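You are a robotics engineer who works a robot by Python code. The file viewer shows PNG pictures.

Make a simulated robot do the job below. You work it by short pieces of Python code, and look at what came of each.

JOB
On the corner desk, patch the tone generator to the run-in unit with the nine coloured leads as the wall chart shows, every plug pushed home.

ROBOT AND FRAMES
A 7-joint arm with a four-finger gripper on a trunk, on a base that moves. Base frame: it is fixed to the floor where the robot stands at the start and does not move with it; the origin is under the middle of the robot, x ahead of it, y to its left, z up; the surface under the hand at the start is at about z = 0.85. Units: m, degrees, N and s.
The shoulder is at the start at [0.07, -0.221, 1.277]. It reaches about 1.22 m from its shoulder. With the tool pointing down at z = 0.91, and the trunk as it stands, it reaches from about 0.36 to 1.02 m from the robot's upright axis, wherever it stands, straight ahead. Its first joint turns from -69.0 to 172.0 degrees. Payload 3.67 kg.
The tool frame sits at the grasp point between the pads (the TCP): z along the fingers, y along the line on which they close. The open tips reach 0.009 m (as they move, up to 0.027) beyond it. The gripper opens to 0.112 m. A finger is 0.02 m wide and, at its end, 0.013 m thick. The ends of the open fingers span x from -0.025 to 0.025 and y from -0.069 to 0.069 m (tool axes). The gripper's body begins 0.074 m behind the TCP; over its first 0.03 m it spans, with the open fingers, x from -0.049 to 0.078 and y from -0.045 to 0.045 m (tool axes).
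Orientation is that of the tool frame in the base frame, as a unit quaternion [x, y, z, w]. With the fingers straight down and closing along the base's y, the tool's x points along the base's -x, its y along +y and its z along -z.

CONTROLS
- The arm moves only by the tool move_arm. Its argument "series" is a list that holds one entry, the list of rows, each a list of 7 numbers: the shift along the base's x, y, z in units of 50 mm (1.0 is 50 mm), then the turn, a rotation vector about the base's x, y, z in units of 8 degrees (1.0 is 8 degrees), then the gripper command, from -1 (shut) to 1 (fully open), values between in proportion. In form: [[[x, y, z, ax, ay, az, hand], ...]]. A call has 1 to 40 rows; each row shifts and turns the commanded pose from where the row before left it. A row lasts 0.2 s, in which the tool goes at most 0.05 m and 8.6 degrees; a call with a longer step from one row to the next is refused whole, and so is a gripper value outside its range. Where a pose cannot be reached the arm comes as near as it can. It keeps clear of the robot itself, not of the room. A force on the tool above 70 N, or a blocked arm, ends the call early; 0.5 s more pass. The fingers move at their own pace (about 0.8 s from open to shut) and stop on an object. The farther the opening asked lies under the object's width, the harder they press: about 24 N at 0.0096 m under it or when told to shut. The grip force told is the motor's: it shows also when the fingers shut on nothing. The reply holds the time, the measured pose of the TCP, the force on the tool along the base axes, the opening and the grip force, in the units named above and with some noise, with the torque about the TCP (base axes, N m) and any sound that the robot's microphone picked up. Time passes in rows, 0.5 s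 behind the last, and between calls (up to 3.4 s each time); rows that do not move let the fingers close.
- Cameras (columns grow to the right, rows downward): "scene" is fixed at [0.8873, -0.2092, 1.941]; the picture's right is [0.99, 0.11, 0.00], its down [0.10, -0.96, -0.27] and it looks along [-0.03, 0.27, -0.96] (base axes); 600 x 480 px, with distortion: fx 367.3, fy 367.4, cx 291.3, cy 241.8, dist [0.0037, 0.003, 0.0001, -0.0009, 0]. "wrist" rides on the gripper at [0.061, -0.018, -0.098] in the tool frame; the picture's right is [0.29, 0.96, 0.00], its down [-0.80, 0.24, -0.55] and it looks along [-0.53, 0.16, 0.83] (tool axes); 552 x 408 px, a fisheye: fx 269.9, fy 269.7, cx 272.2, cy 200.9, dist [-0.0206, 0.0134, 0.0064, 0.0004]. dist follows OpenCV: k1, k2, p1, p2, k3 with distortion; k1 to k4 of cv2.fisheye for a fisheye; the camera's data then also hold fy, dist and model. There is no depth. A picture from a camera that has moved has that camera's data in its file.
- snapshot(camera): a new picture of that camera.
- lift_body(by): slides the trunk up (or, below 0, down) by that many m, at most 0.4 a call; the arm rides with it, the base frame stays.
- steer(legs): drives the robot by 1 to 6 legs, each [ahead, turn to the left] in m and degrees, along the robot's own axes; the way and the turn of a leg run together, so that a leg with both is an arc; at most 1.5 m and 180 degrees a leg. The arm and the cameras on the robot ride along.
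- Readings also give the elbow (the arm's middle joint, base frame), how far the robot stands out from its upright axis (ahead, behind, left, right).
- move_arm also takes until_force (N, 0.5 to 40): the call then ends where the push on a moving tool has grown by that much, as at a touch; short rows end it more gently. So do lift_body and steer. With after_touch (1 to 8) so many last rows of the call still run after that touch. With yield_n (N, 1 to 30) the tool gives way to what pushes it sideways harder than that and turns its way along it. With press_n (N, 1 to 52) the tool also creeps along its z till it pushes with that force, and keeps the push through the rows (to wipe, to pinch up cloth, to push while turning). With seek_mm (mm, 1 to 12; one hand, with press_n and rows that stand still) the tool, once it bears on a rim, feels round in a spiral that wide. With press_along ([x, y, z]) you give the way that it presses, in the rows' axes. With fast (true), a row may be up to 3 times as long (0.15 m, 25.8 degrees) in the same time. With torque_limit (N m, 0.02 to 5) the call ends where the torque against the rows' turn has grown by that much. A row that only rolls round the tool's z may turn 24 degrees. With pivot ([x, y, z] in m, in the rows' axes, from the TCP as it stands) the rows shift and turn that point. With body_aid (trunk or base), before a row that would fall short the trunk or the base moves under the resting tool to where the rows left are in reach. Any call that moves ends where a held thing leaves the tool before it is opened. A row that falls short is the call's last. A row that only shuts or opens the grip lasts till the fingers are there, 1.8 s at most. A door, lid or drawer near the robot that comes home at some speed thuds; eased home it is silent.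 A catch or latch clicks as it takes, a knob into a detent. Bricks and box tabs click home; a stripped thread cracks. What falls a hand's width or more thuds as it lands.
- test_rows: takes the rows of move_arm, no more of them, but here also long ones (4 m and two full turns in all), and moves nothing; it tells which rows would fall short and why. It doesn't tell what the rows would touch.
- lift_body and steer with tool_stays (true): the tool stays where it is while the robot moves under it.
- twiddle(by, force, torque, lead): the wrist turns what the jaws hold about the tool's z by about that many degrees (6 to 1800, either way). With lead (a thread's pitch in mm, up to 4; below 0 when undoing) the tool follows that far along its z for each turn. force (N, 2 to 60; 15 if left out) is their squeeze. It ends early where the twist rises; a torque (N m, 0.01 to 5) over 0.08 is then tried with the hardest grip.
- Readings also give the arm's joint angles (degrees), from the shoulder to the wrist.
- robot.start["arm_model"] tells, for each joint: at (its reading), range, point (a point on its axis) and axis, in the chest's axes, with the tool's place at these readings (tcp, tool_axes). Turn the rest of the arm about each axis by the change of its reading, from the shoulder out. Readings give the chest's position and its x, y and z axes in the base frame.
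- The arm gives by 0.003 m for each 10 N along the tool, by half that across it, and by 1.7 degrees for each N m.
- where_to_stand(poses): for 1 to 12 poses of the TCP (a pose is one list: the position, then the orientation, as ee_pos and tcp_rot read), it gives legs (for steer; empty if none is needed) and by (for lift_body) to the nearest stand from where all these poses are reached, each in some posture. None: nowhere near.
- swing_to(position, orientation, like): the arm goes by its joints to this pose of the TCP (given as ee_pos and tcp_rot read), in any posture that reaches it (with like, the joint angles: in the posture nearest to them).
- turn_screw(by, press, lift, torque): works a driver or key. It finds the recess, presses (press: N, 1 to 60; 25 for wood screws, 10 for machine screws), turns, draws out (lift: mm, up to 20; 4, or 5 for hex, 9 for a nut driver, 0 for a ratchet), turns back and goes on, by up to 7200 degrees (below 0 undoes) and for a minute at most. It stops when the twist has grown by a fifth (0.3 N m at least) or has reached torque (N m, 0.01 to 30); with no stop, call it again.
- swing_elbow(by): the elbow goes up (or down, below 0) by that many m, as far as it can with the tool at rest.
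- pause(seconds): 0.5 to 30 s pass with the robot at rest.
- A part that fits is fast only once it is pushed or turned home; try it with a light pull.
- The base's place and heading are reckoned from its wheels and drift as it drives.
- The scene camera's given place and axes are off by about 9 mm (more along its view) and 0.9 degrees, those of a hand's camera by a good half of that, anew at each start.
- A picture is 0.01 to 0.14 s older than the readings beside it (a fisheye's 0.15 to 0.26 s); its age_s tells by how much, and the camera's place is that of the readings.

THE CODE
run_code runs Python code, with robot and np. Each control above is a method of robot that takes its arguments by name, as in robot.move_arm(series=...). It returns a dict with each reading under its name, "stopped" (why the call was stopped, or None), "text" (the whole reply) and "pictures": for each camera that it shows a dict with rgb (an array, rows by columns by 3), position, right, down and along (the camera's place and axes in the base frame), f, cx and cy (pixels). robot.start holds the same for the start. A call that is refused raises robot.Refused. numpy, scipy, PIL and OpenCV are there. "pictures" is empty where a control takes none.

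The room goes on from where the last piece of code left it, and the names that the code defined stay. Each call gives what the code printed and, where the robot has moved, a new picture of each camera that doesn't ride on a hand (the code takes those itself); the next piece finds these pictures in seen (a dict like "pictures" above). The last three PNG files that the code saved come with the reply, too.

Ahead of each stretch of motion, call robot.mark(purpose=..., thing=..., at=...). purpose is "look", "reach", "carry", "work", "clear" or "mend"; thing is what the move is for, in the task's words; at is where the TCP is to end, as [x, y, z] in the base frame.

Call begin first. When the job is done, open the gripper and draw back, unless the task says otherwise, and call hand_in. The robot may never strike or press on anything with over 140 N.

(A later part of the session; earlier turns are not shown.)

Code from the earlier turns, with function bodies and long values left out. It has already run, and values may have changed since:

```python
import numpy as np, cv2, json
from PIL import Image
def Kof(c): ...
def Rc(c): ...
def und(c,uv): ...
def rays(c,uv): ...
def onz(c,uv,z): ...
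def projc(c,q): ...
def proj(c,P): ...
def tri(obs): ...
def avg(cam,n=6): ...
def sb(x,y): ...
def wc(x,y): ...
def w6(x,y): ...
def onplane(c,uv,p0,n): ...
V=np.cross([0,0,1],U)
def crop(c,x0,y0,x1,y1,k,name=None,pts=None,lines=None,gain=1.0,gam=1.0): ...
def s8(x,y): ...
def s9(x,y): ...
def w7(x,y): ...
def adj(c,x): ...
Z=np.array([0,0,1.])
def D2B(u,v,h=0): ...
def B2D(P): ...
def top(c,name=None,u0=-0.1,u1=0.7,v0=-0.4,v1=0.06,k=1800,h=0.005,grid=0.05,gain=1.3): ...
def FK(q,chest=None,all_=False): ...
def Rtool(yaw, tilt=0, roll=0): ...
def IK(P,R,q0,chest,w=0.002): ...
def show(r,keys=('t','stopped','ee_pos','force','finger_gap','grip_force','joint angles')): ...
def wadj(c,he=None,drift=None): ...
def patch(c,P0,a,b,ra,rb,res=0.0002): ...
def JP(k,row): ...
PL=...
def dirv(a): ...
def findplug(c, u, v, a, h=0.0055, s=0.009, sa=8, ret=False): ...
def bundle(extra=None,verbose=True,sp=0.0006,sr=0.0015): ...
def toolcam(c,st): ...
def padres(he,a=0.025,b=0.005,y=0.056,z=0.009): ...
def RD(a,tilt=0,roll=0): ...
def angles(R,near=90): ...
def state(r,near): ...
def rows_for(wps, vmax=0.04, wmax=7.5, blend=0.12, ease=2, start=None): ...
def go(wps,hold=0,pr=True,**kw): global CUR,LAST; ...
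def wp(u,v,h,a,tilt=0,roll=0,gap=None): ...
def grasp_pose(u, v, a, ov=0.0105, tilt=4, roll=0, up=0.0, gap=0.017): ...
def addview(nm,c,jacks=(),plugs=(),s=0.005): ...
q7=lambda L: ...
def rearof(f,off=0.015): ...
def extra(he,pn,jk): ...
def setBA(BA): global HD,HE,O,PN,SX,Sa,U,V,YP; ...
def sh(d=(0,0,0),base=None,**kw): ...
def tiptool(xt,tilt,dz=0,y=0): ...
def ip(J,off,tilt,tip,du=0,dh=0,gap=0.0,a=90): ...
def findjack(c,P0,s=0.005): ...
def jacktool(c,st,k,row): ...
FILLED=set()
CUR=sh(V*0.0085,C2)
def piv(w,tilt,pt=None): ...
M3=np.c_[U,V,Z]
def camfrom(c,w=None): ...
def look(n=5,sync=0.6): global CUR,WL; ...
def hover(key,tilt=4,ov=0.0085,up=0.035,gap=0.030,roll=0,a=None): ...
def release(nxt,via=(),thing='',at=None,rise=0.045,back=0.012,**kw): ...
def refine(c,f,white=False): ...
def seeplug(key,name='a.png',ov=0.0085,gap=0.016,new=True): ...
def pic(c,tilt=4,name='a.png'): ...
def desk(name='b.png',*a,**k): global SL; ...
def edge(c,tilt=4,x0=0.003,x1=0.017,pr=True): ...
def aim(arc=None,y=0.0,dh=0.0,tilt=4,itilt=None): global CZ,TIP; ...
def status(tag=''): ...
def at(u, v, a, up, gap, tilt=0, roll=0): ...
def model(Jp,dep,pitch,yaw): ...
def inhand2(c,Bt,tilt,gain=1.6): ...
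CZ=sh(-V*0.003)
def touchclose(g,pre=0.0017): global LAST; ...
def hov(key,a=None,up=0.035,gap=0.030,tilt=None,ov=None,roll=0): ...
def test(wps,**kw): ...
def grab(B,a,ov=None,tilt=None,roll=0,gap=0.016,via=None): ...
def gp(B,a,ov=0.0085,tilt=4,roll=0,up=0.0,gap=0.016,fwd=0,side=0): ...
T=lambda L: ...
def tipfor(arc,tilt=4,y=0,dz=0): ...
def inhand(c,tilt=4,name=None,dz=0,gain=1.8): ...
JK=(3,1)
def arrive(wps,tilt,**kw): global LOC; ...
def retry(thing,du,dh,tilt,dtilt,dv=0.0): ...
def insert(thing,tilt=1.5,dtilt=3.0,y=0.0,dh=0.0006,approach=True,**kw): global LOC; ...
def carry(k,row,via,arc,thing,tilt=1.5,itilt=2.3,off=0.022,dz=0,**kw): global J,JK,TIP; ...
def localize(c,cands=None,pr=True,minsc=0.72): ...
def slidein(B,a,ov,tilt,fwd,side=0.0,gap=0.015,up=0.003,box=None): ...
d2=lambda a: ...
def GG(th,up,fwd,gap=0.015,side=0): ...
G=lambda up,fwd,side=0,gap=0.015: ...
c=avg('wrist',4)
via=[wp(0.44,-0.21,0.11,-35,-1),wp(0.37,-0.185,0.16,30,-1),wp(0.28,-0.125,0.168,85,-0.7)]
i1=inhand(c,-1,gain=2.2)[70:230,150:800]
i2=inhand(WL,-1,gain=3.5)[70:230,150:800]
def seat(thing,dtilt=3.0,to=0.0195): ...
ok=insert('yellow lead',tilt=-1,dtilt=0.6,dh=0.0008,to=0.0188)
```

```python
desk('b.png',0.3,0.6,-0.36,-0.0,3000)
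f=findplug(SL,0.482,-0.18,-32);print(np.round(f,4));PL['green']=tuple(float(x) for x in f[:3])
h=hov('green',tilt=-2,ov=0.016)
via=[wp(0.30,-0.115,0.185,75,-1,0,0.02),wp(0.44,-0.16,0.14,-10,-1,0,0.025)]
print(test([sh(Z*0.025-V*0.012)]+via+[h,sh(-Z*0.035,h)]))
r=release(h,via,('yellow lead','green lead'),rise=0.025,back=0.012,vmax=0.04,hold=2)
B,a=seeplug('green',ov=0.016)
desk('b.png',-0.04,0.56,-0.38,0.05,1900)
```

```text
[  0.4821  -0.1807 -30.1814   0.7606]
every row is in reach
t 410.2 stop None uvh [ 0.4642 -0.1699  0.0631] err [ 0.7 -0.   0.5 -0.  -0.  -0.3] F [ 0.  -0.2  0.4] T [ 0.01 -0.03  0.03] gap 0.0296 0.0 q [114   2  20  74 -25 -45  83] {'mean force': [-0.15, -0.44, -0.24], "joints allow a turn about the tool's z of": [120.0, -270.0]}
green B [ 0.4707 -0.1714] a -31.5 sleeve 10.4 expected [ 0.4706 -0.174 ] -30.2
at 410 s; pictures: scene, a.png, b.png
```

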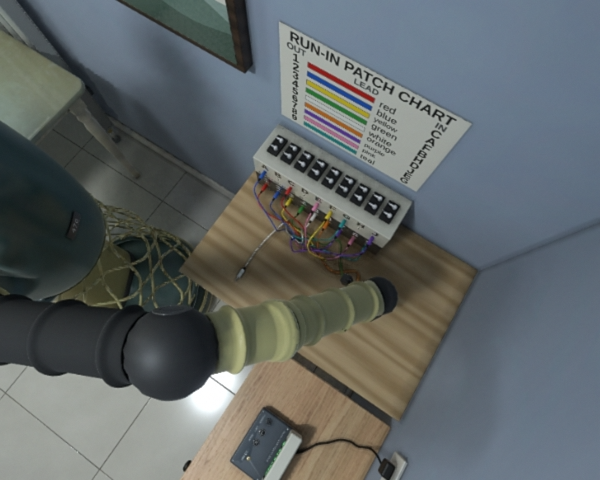

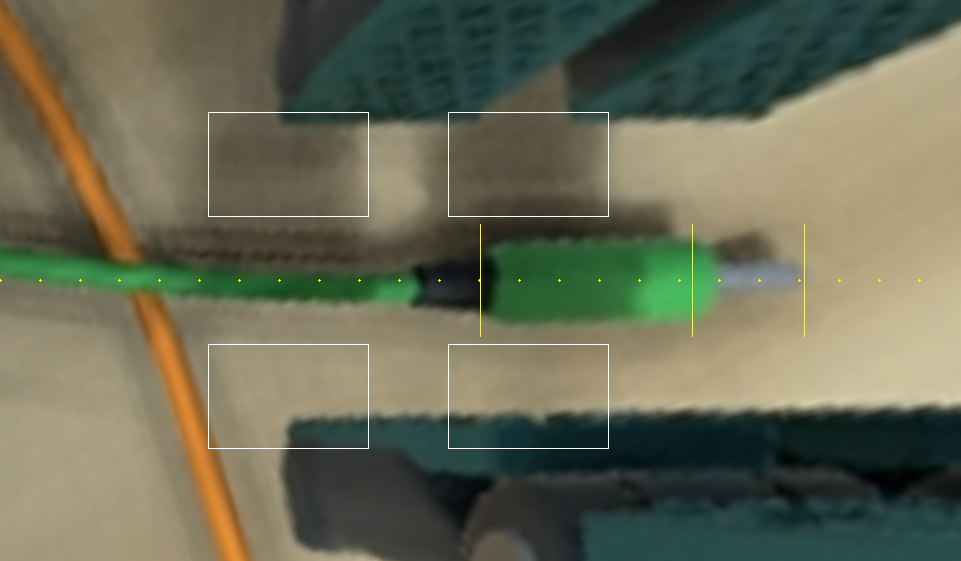

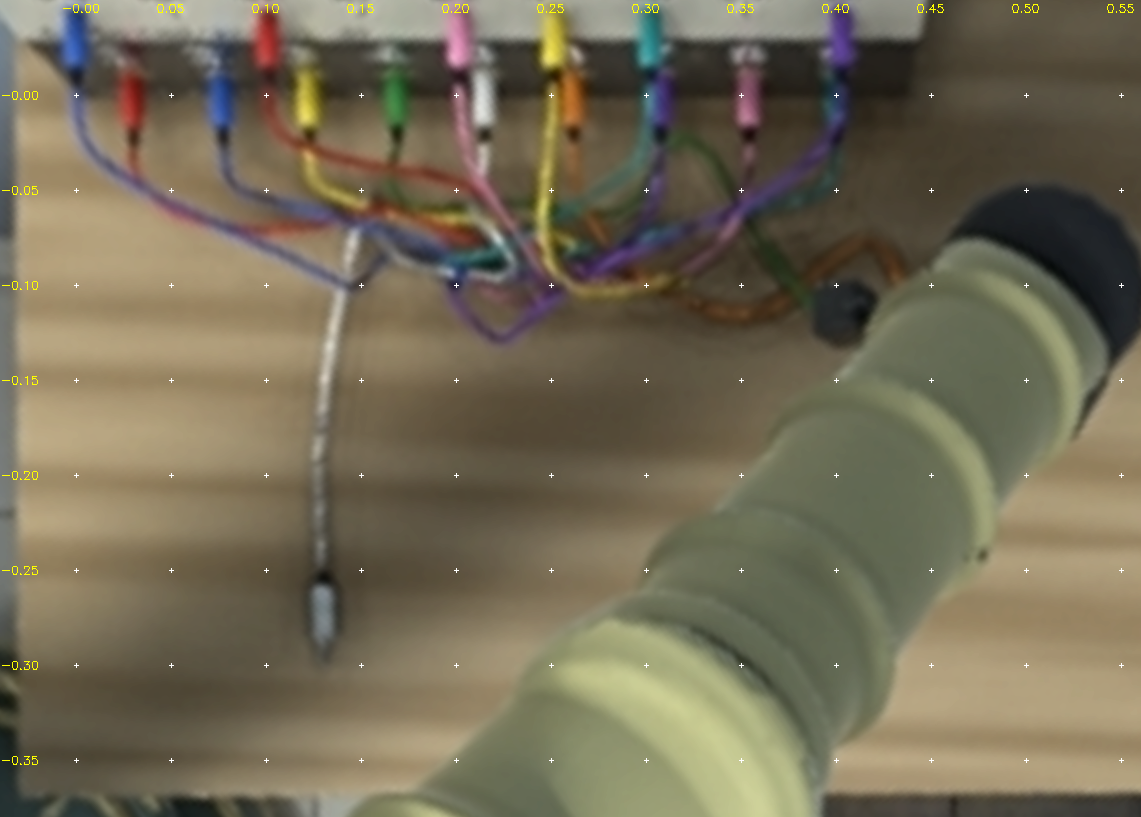

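```python
B=B+dirv(a)@M3[:,:2]*0.0005;tl=-2
robot.mark(purpose='reach',thing='green lead',at=gp(B,a,0.018,tl)[:3].tolist())
ok=grab(B,a,ov=0.018,tilt=tl,gap=0.015);print(ok)
via=[wp(0.43,-0.17,0.11,-5,tl),wp(0.34,-0.18,0.15,55,tl),wp(0.22,-0.15,0.168,95,tl)]
print(test([sh(Z*0.028)]+via+[wp(0.10,-0.10,0.16,95,tl),wp(0.085,-0.035,0.146,90,-1)]))
```

```text
touch dz 0.4 F [0.5, 0.3, 0.4]
gap 0.0099 23.4 F [-0.34, 0.49, 3.01] z 0.8775
True
every row is in reach
at 414 s; pictures: scene, c.png
```

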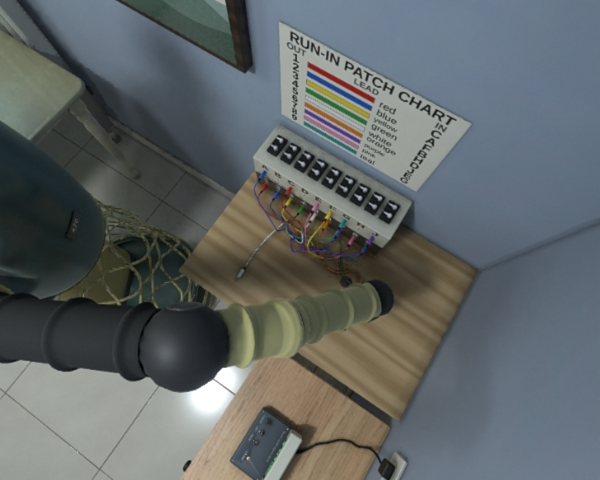

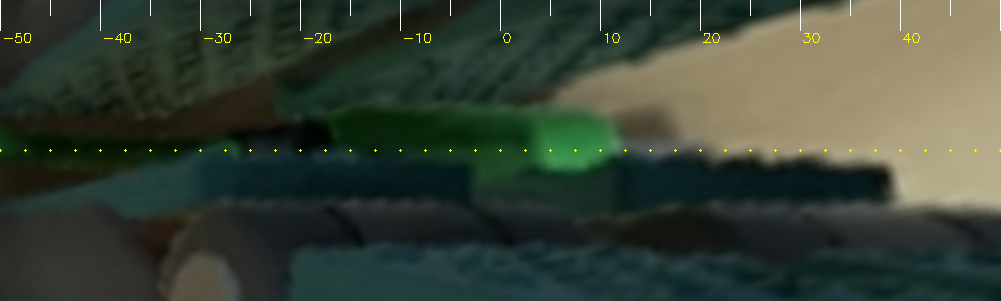

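```python
GRIPPT=tiptool(-0.008,tl);TIP=tipfor(11.8,tl);J=JP(2,1);JK=(2,1);pre=ip(J,0.022,-1.6,TIP,dh=0.0003)
robot.mark(purpose='carry',thing='green lead',at=(pre[:3]+V*0.036).tolist())
r=go([sh(Z*0.028)]+via,vmax=0.026)
CUR[:3]=r['ee_pos']
if not r['stopped'] and np.linalg.norm(r['force'])<2.5:
    r=arrive([wp(0.115,-0.105,0.16,92,tl),pre],tl,vmax=0.005,ease=0,until_force=3.5)
else: pic(look(),tl)
desk('b.png',-0.04,0.56,-0.38,0.05,1900)
```

```text
t 418.0 stop None uvh [ 0.2192 -0.1523  0.1672] err [-0.8 -2.3 -0.8 -0.2  0.1 -0.1] F [-0.6 -0.3  0.5] T [-0.01 -0.03  0.04] gap 0.0099 24.1 q [125   8  43 104 -57 -49   1] {"joints allow a turn about the tool's z of": [150.0, -180.0]}
t 425.3 stop None uvh [ 0.0858 -0.0701  0.1463] err [ 0.7  0.5  0.2 -0.3 -0.1  0.1] F [-0.1 -0.2  0. ] T [0.02 0.01 0.01] gap 0.0099 23.5 q [125  -6  47 104 -54 -46  17] {'mean force': [0.23, -0.2, 0.02], "joints allow a turn about the tool's z of": [80.0, -200.0]}
jacks [(2, 1, 0.88), (4, 1, 0.92)] res [-0.1  0.1  0.1 -0. ] x [-0.0003  0.0018  0.0001 -0.0006  0.      0.0003]
offset uvh [-1.2361 20.7395 -0.2264] [89.8 -1.7 -0.1]
at 426 s; pictures: scene, a.png, b.png
```

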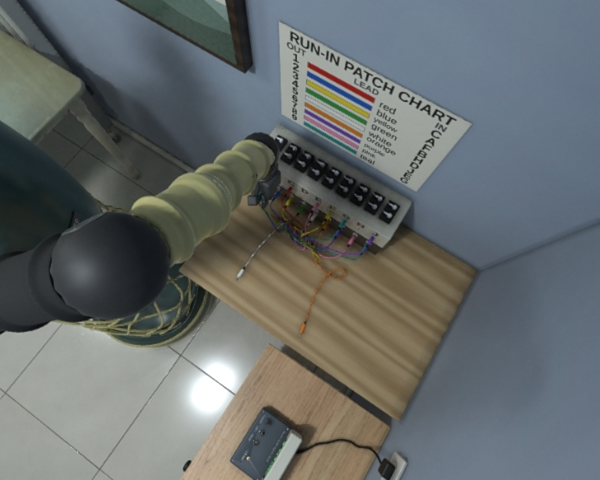

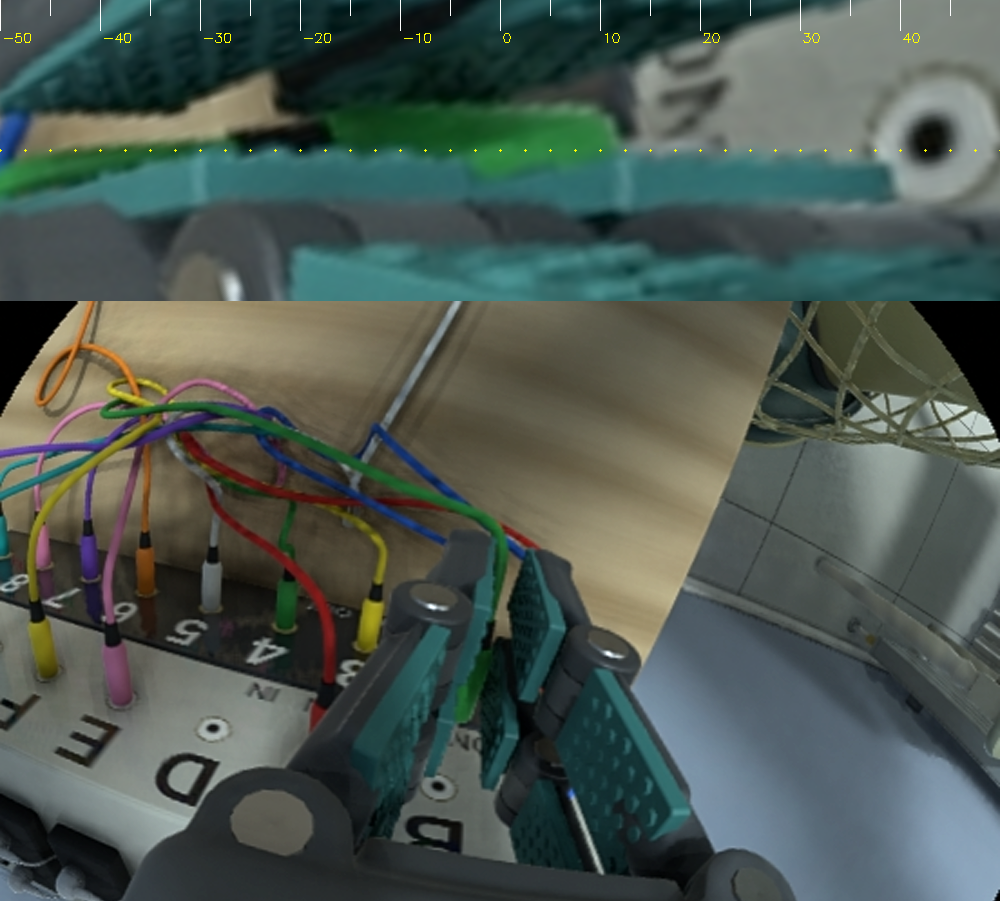

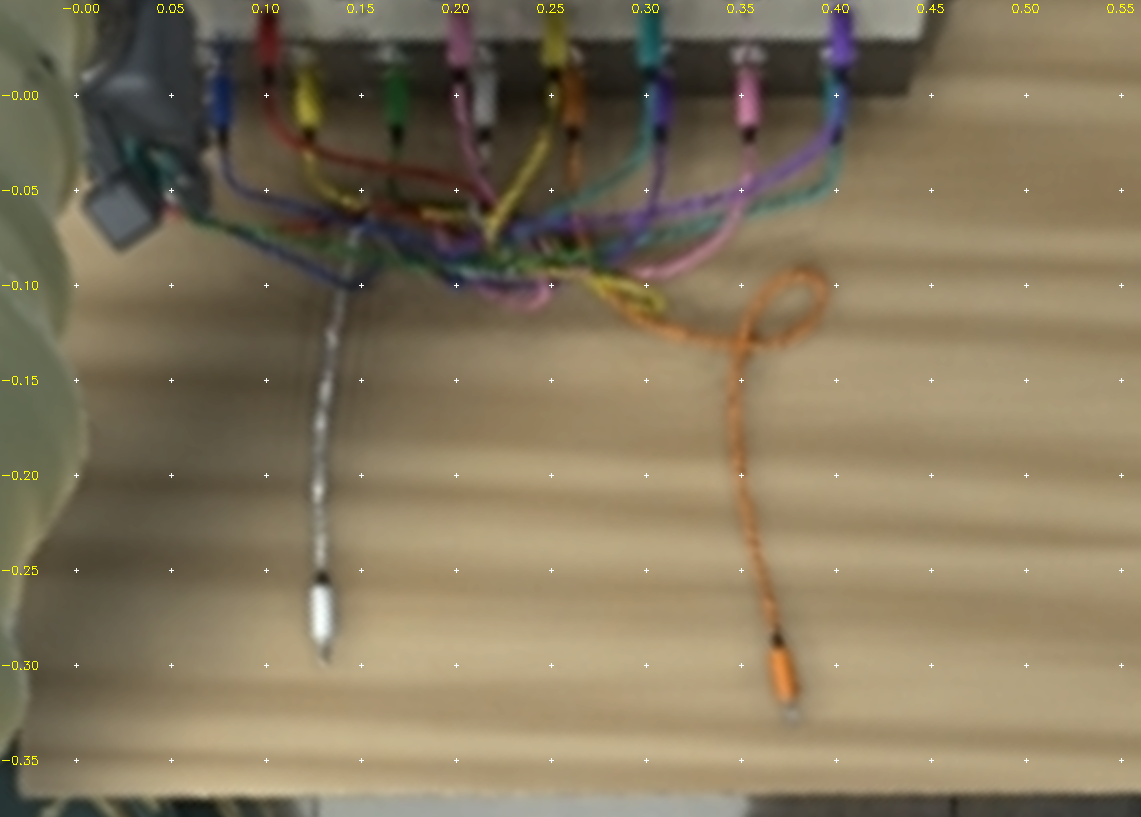

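```python
aim(11.9,y=-0.0005,tilt=tl,dh=0.0007);ok=insert('green lead',tilt=tl,dtilt=0.6,dh=0.0008,to=0.0188);print(ok)
```

```text
in 6mm F [ 0.5 -3.2  1. ] 0.0099
push F [  1.2 -13.5   1.5] T [-0.23 -0.04 -0.02] heard snap gap 0.0099
pushed tip-jack [ 0.1 14.3  1.1] 1
pull F [ 0.7  2.9 -3.2] heard None
pulled tip-jack [-0.  14.1  1.7] 1
True
at 433 s; pictures: scene, c.png, b.png
```

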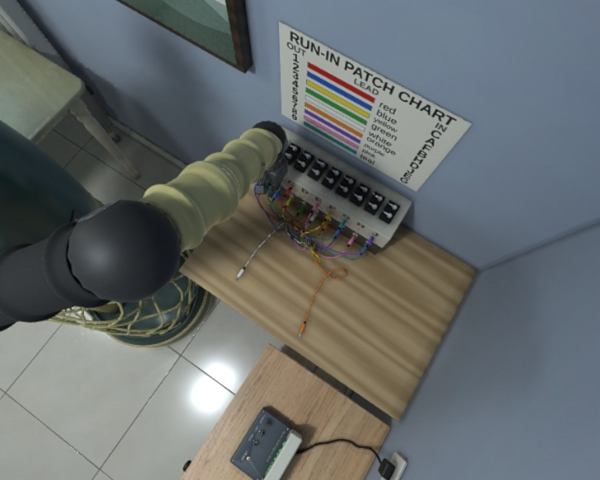

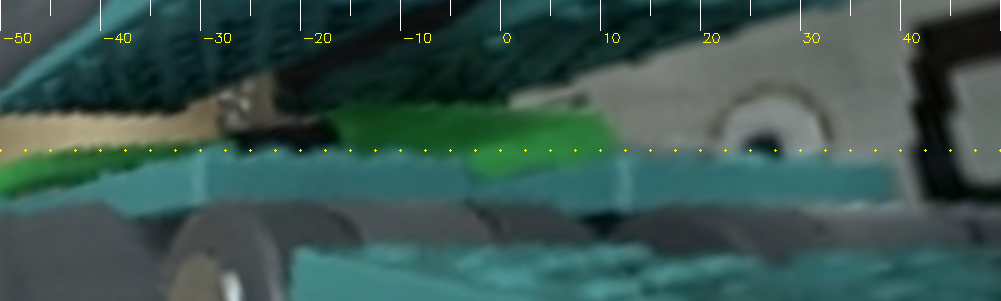

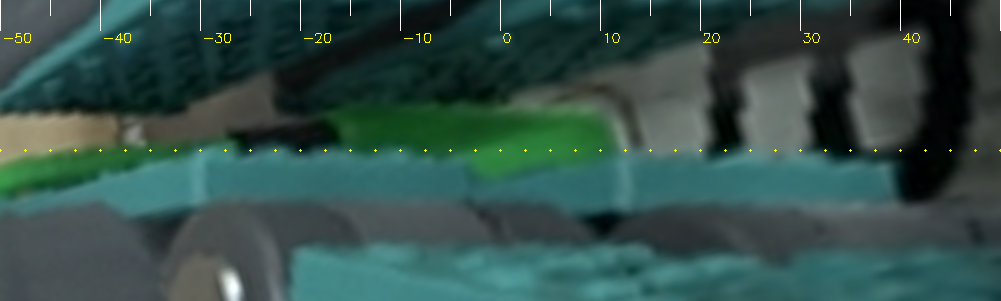

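```python
desk('b.png',-0.04,0.56,-0.38,0.05,1900)
f=findplug(SL,0.129,-0.273,-89);print(np.round(f,4));PL['white']=tuple(float(x) for x in f[:3])
h=hov('white',tilt=-1,ov=0.016)
via=[wp(0.10,-0.125,0.18,70,-1,0,0.02),wp(0.125,-0.225,0.13,-45,-1,0,0.025)]
print(test([sh(Z*0.025-V*0.012)]+via+[h,sh(-Z*0.035,h)]))
h2=hov('white',a=PL['white'][2]+360,tilt=-1,ov=0.016)
via2=[wp(0.10,-0.125,0.18,110,-1,0,0.02),wp(0.125,-0.225,0.13,225,-1,0,0.025)]
print(test([sh(Z*0.025-V*0.012)]+via2+[h2,sh(-Z*0.035,h2)]))
```

```text
[  0.1292  -0.2731 -87.6946   0.7125]
every row is in reach
every row is in reach
at 433 s; pictures: scene, b.png
```

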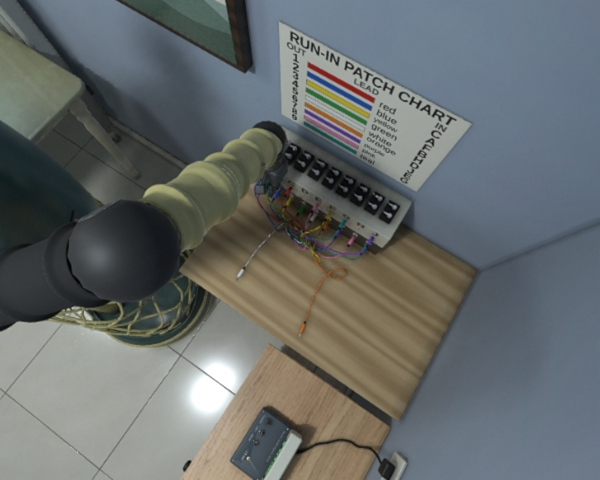

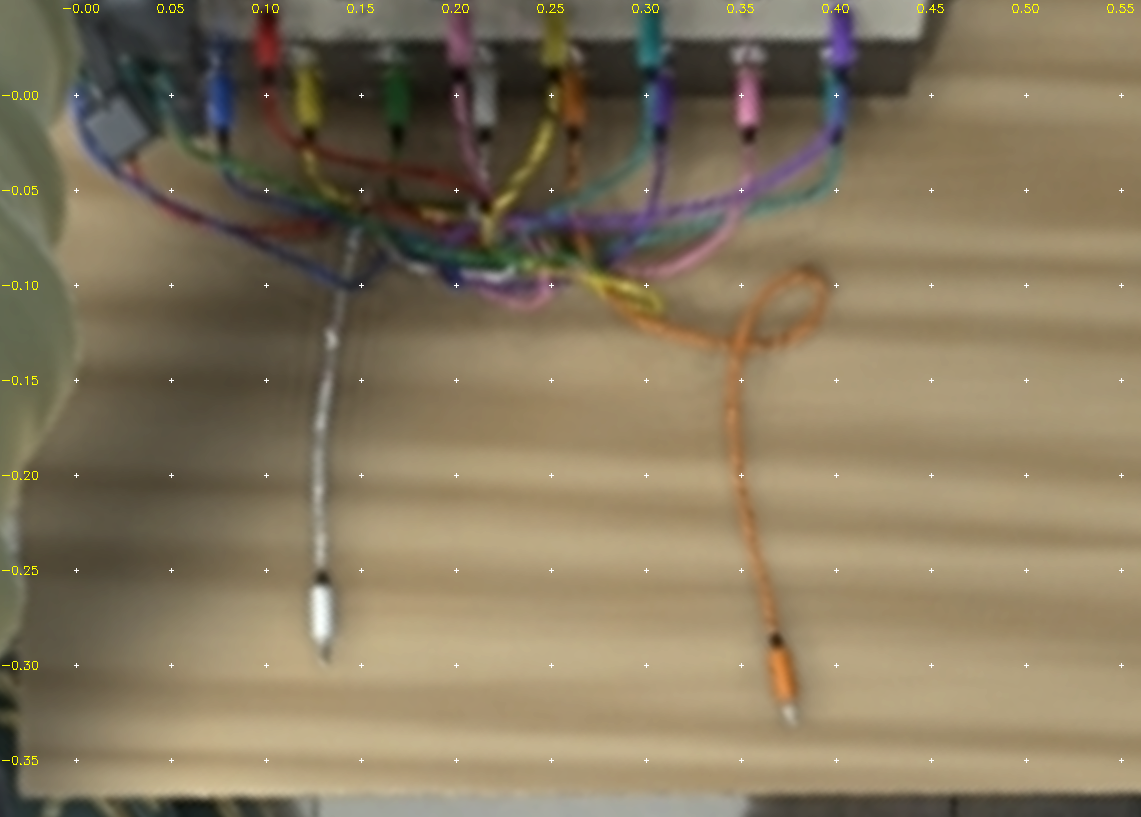

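```python
r=release(h,via,('green lead','white lead'),rise=0.025,back=0.012,vmax=0.04,hold=2)
B,a=seeplug('white',ov=0.016)
```

```text
t 439.0 stop None uvh [ 0.1282 -0.2508  0.0625] err [-0.2  0.4  0.4 -0.3 -0.  -0.3] F [ 0.4 -0.   0.5] T [-0.   -0.01 -0.01] gap 0.0305 0.0 q [135 -17  19 122  -7 -10 147] {'mean force': [-0.17, -0.06, -0.05], "joints allow a turn about the tool's z of": [0.0, -360.0]}
white B [ 0.1272 -0.2577] a -87.8 sleeve 10.0 expected [ 0.1287 -0.2598] -87.7
at 439 s; pictures: scene, a.png
```

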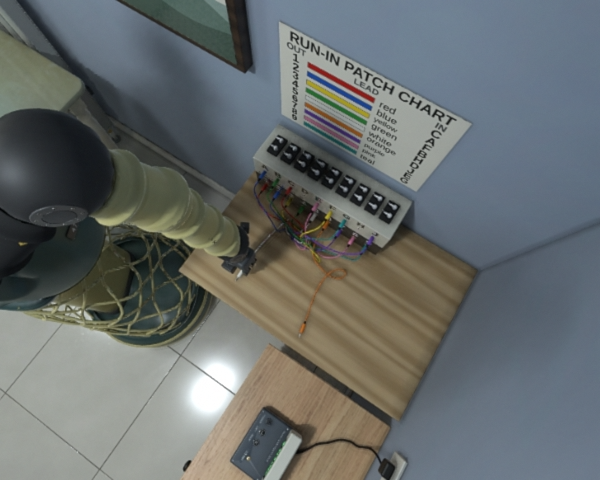

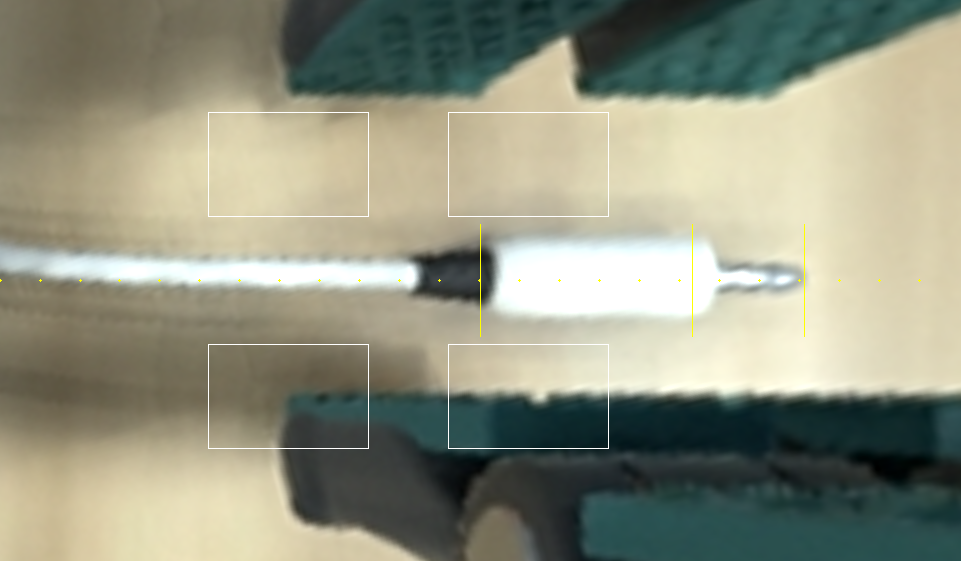

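```python
tl=-1;B=B+d2(a)*0.0006+d2(a+90)*0.0004
robot.mark(purpose='reach',thing='white lead',at=gp(B,a,0.0165,tl)[:3].tolist())
ok=grab(B,a,ov=0.0165,tilt=tl);print(ok)
via=[wp(0.145,-0.215,0.11,-55,tl),wp(0.20,-0.18,0.155,5,tl),wp(0.27,-0.145,0.165,60,tl)]
print(test([sh(Z*0.028)]+via+[wp(0.34,-0.105,0.16,86,tl),wp(0.355,-0.035,0.146,90,-1)]))
```

```text
touch dz 1.2 F [-0.1, 0.1, 0.4]
gap 0.0101 23.2 F [-0.69, -0.61, 2.0] z 0.8772
True
every row is in reach
at 443 s; pictures: scene, c.png
```

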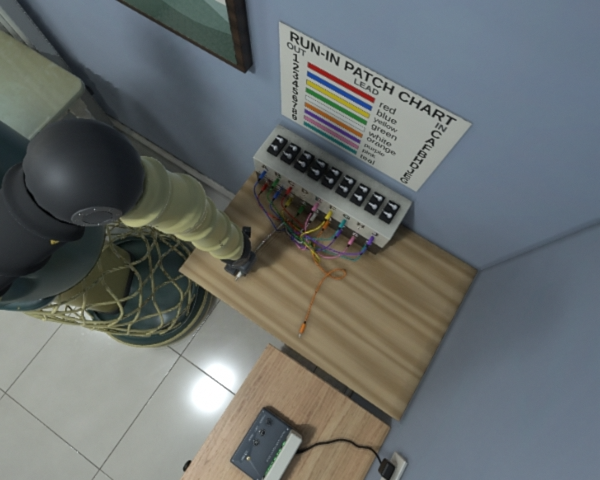

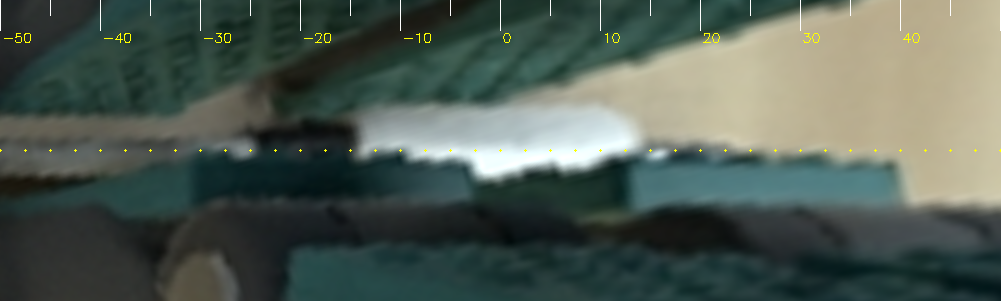

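```python
GRIPPT=tiptool(-0.008,tl);TIP=tipfor(14.1,tl);J=JP(8,1);JK=(8,1);pre=ip(J,0.022,-0.6,TIP,dh=0.0003)
robot.mark(purpose='carry',thing='white lead',at=(pre[:3]+V*0.036).tolist())
r=go([sh(Z*0.028)]+via,vmax=0.026)
CUR[:3]=r['ee_pos']
if not r['stopped'] and np.linalg.norm(r['force'])<2.5:
    r=arrive([wp(0.338,-0.103,0.158,86,tl),pre],tl,vmax=0.005,ease=0,until_force=3.5)
else: pic(look(),tl)
desk('b.png',-0.04,0.56,-0.38,0.05,1900)
```

```text
t 447.6 stop None uvh [ 0.272  -0.1451  0.1654] err [ 2.  -0.1  0.4 -0.2  0.1 -0.1] F [ 0.   0.6 -1.1] T [-0.02 -0.    0.01] gap 0.0101 23.8 q [122  10  43  99 -56 -52  30] {"joints allow a turn about the tool's z of": [180.0, -210.0]}
t 452.8 stop None uvh [ 0.3532 -0.0741  0.1434] err [-1.7 -0.7 -2.2 -0.6 -0.  -0.2] F [-0.5  0.3  0.5] T [-0.   -0.01 -0.01] gap 0.0101 23.8 q [111   8  49  80 -59 -60  -7] {'mean force': [-0.18, -0.62, -0.03], "joints allow a turn about the tool's z of": [210.0, -170.0]}
jacks [(4, 1, 0.93), (8, 1, 0.88)] res [-0.   0.1  0.  -0.1] x [-0.0003 -0.001   0.0003  0.0002  0.0001  0.0014]
offset uvh [ 0.3326 21.9165  2.8799] [89.4 -0.5 -0.2]
at 453 s; pictures: scene, a.png, b.png
```

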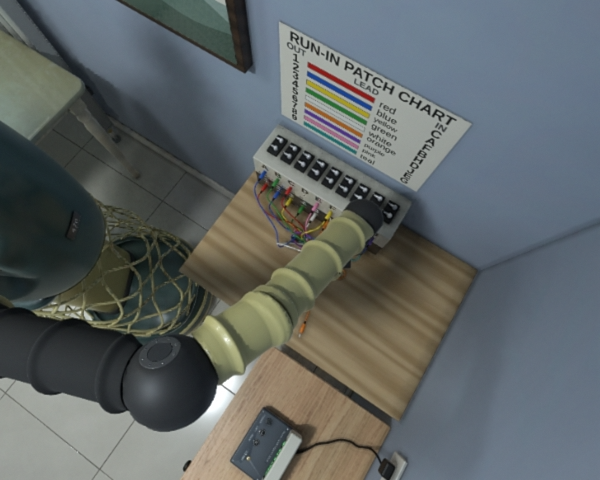

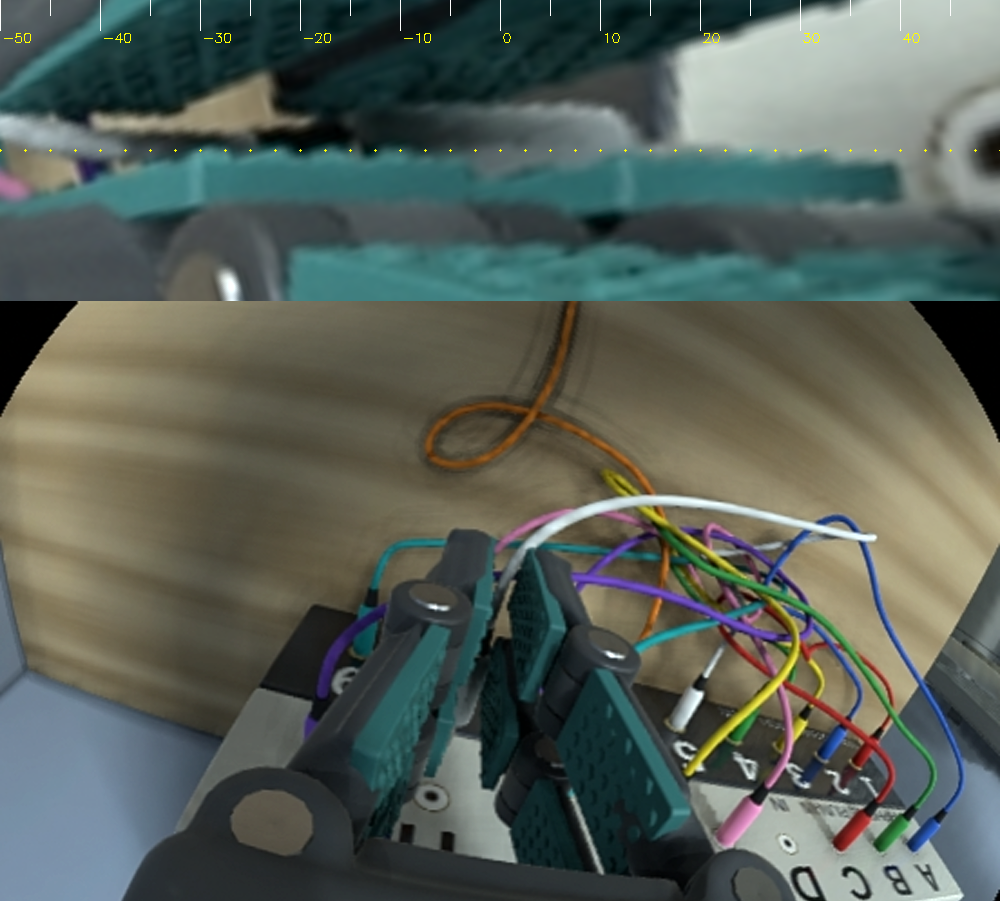

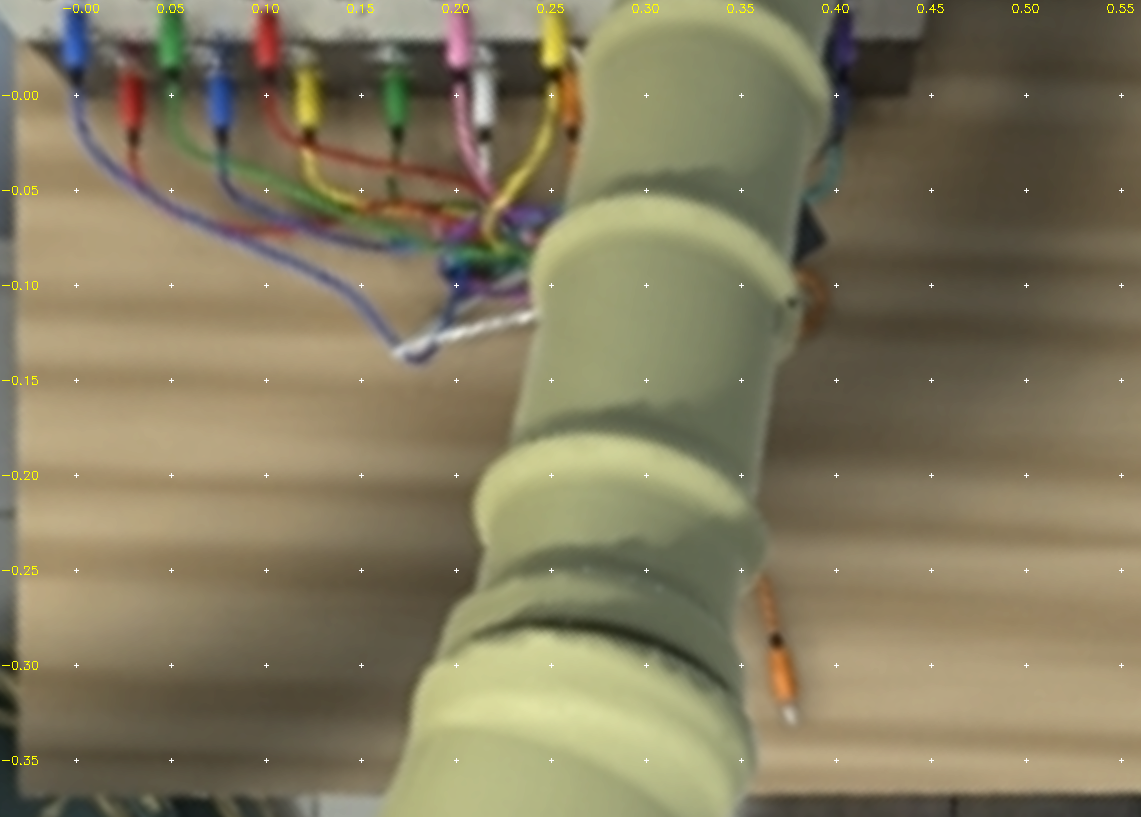

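```python
aim(14.0,y=-0.0005,tilt=tl,dh=0.0007);ok=insert('white lead',tilt=tl,dtilt=0.6,dh=0.0008,to=0.0188);print(ok)
```

```text
in 6mm F [-0.  -1.9 -0.9] 0.0101
push F [ -1.4 -10.5  -0.3] T [-0.24  0.01  0.07] heard snap gap 0.0095
pushed tip-jack [ 0.8 15.5  1.5] 1
pull F [ 1.5  3.1 -1.9] heard None
pulled tip-jack [ 0.3 15.5  1.2] 1
True
at 459 s; pictures: scene, c.png, b.png
```

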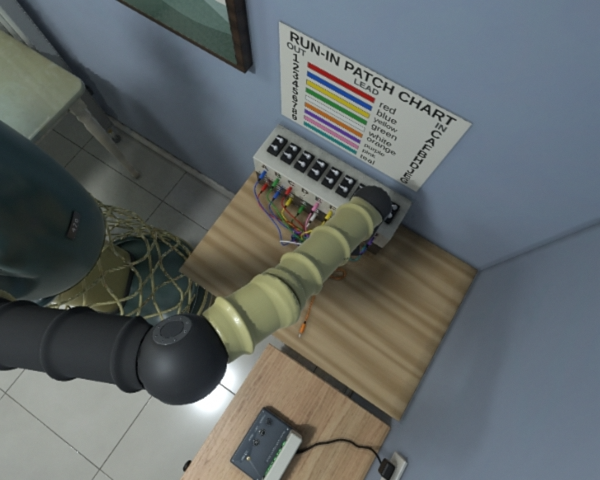

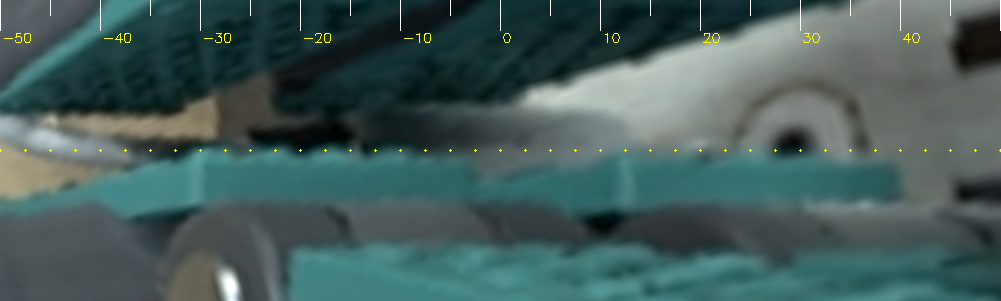

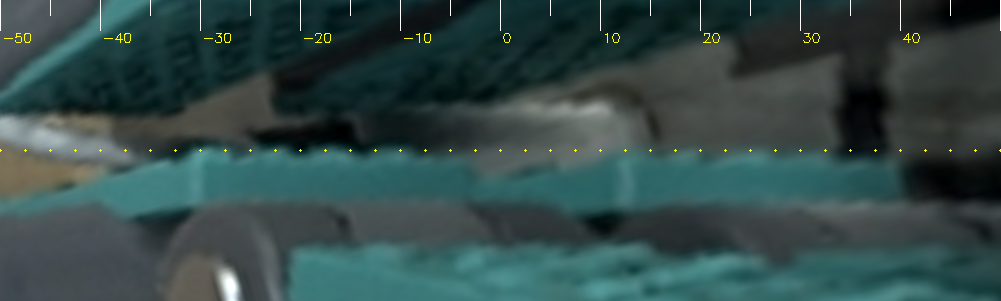

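```python
desk('b.png',-0.04,0.56,-0.38,0.05,1900)
f=findplug(SL,0.372,-0.304,-77);print(np.round(f,4));PL['orange']=tuple(float(x) for x in f[:3])
h=hov('orange',tilt=-1,ov=0.0155)
via=[wp(0.36,-0.13,0.18,68,-1,0,0.02),wp(0.365,-0.25,0.125,-45,-1,0,0.025)]
print(test([sh(Z*0.025-V*0.012)]+via+[h,sh(-Z*0.035,h)]))
r=release(h,via,('white lead','orange lead'),rise=0.025,back=0.012,vmax=0.04,hold=2)
B,a=seeplug('orange',ov=0.0155)
desk('b.png',-0.04,0.56,-0.38,0.05,1900)
```

```text
[  0.3711  -0.3046 -78.87     0.7087]
every row is in reach
t 465.4 stop None uvh [ 0.3672 -0.2806  0.0624] err [ 0.4  2.   0.3 -0.5  0.2 -0.4] F [-0.2  0.6  0.1] T [-0.03  0.01  0.  ] gap 0.03 0.1 q [125   2  12 100 -21 -27 131] {'mean force': [-0.24, 0.0, -0.27], "joints allow a turn about the tool's z of": [90.0, -340.0]}
orange B [ 0.3691 -0.2909] a -78.3 sleeve 10.2 expected [ 0.3685 -0.2915] -78.9
at 465 s; pictures: scene, a.png, b.png
```

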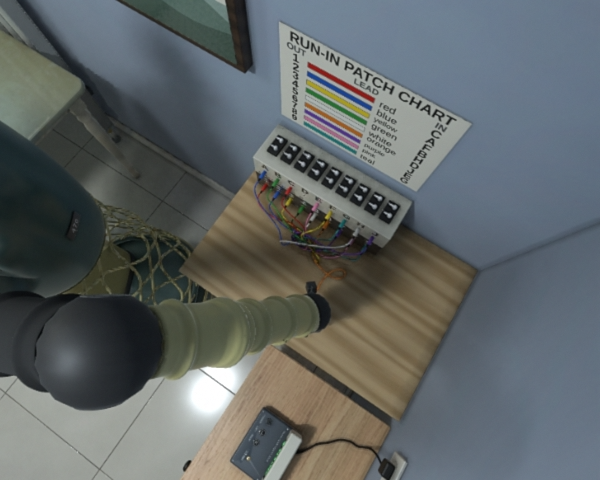

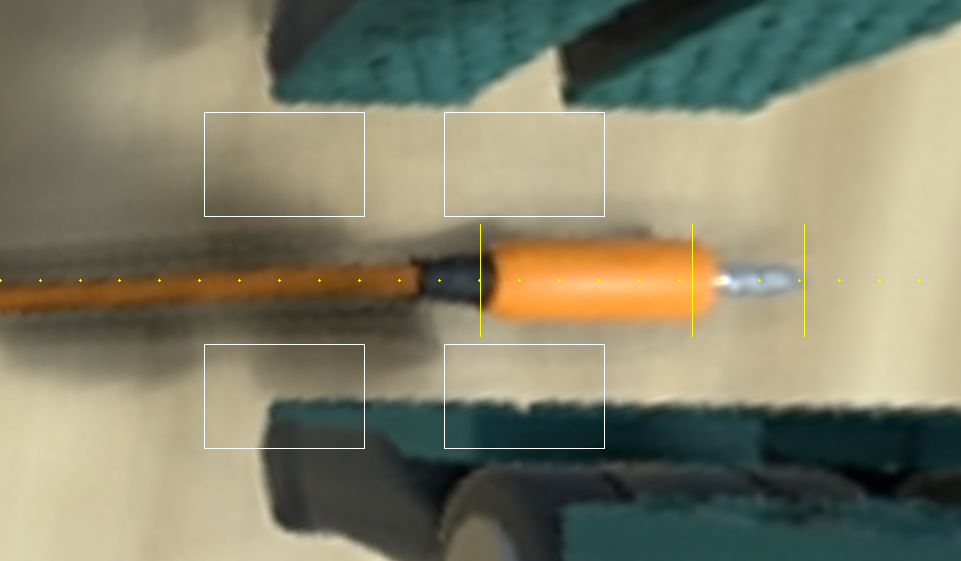

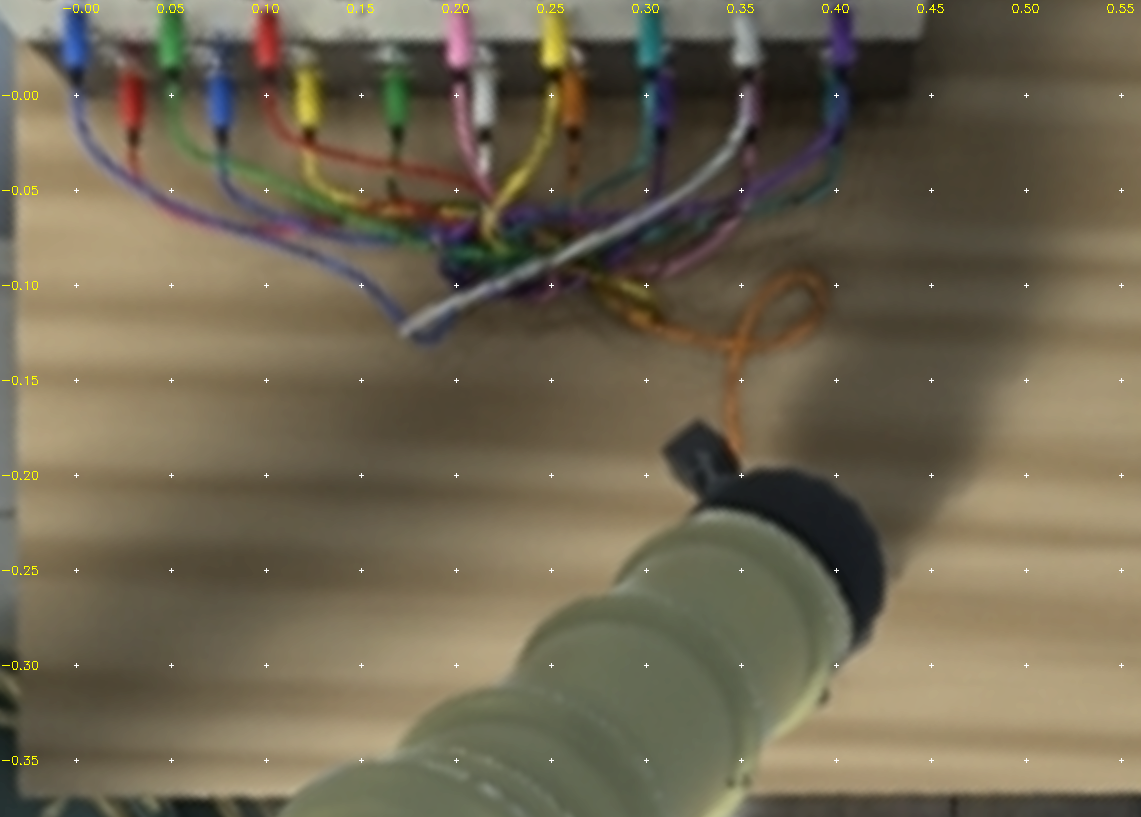

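```python
tl=-1;B=B+d2(a)*0.0005
robot.mark(purpose='reach',thing='orange lead',at=gp(B,a,0.0155,tl)[:3].tolist())
ok=grab(B,a,ov=0.0155,tilt=tl);print(ok)
via=[wp(0.345,-0.25,0.115,-45,tl),wp(0.27,-0.2,0.165,25,tl),wp(0.19,-0.125,0.17,85,-0.7)]
print(test([sh(Z*0.028)]+via+[wp(0.175,-0.035,0.146,90,-1)]))
```

```text
touch dz 0.2 F [0.4, 0.0, 1.0]
gap 0.0102 24.3 F [0.15, 0.13, 2.17] z 0.8768
True
every row is in reach
at 469 s; pictures: scene, c.png
```

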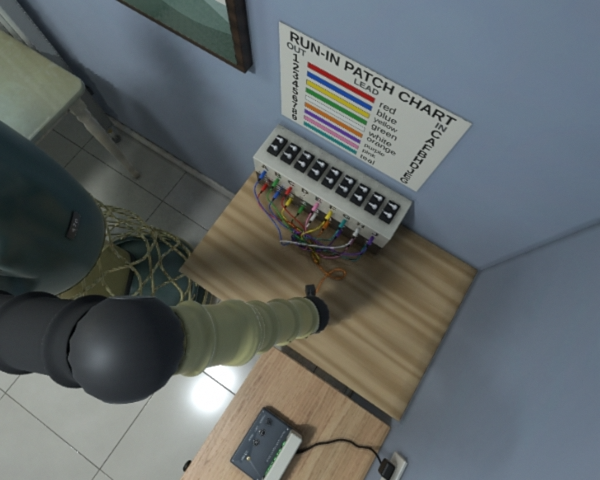

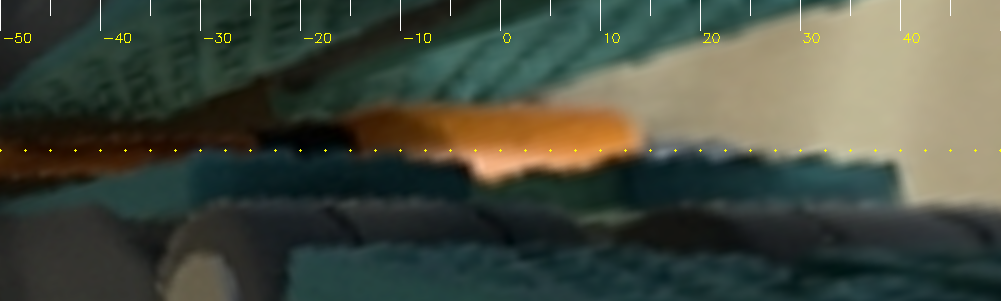

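```python
r=carry(4,1,via,14.2,'orange lead',tilt=-1,itilt=-0.6,vmax=0.026)
```

```text
t 474.8 stop None uvh [ 0.1771 -0.0715  0.1481] err [ 2.   1.9  2.5 -0.5  0.  -0.1] F [ 0.5 -0.4 -0.6] T [-0.01 -0.02  0.01] gap 0.0102 23.9 q [118   3  50  98 -61 -53  13] {'mean force': [-0.04, 0.16, -0.29], "joints allow a turn about the tool's z of": [160.0, -190.0]}
jacks [(4, 1, 0.86)] res [0. 0.] x [ 0.0003  0.0001 -0.     -0.0001  0.0001 -0.    ]
offset uvh [-2.056  19.4482 -0.6555] [89.5 -0.6 -0.1]
at 475 s; pictures: scene, a.png
```

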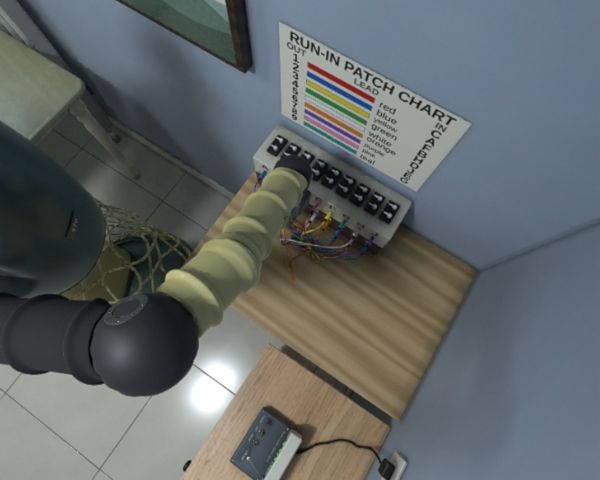

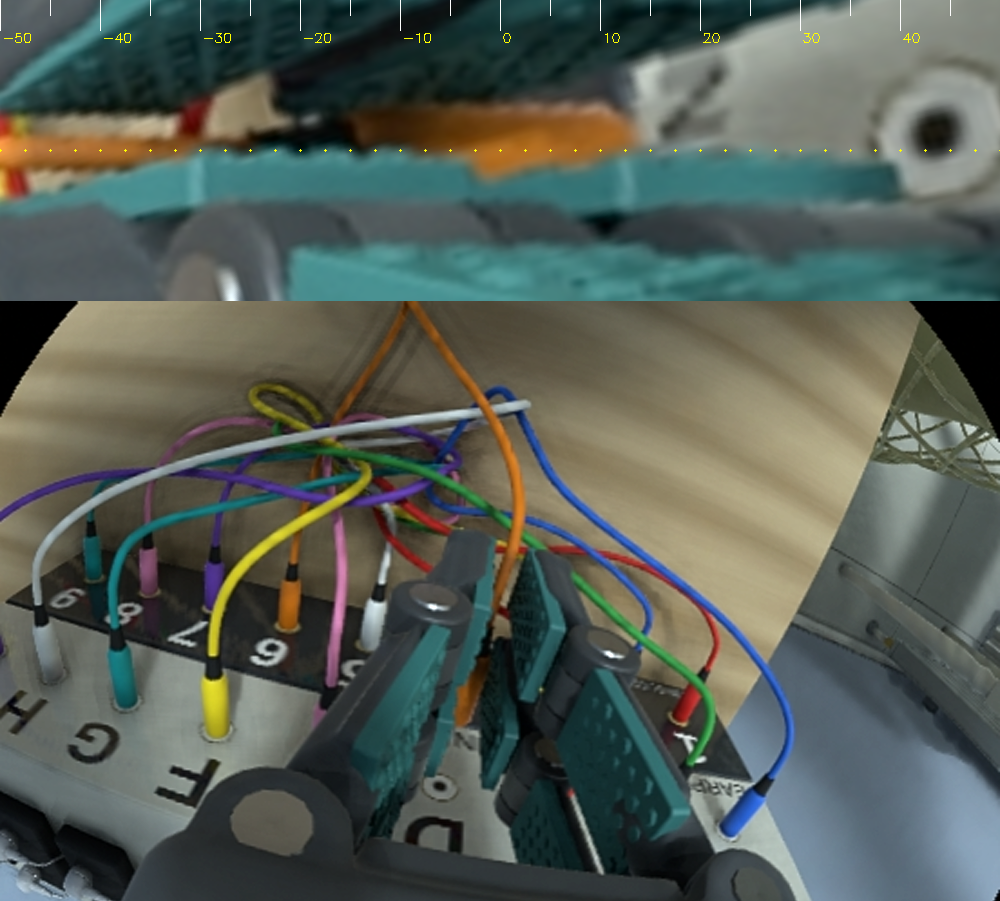

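```python
aim(14.1,y=-0.0005,tilt=tl,dh=0.0006);ok=insert('orange lead',tilt=tl,dtilt=0.6,dh=0.0008,to=0.0188);print(ok)
```

```text
in 6mm F [ 1.5 -0.9  0.8] 0.0102
push F [ 1.3 -8.   0.4] T [-0.23 -0.03 -0.01] heard snap gap 0.0097
pushed tip-jack [ 0.4 14.4 -0.1] 0
pull F [ 2.   4.7 -1.8] heard None
pulled tip-jack [-0.6 14.5  1.7] 0
True
at 481 s; pictures: scene, c.png, b.png
```

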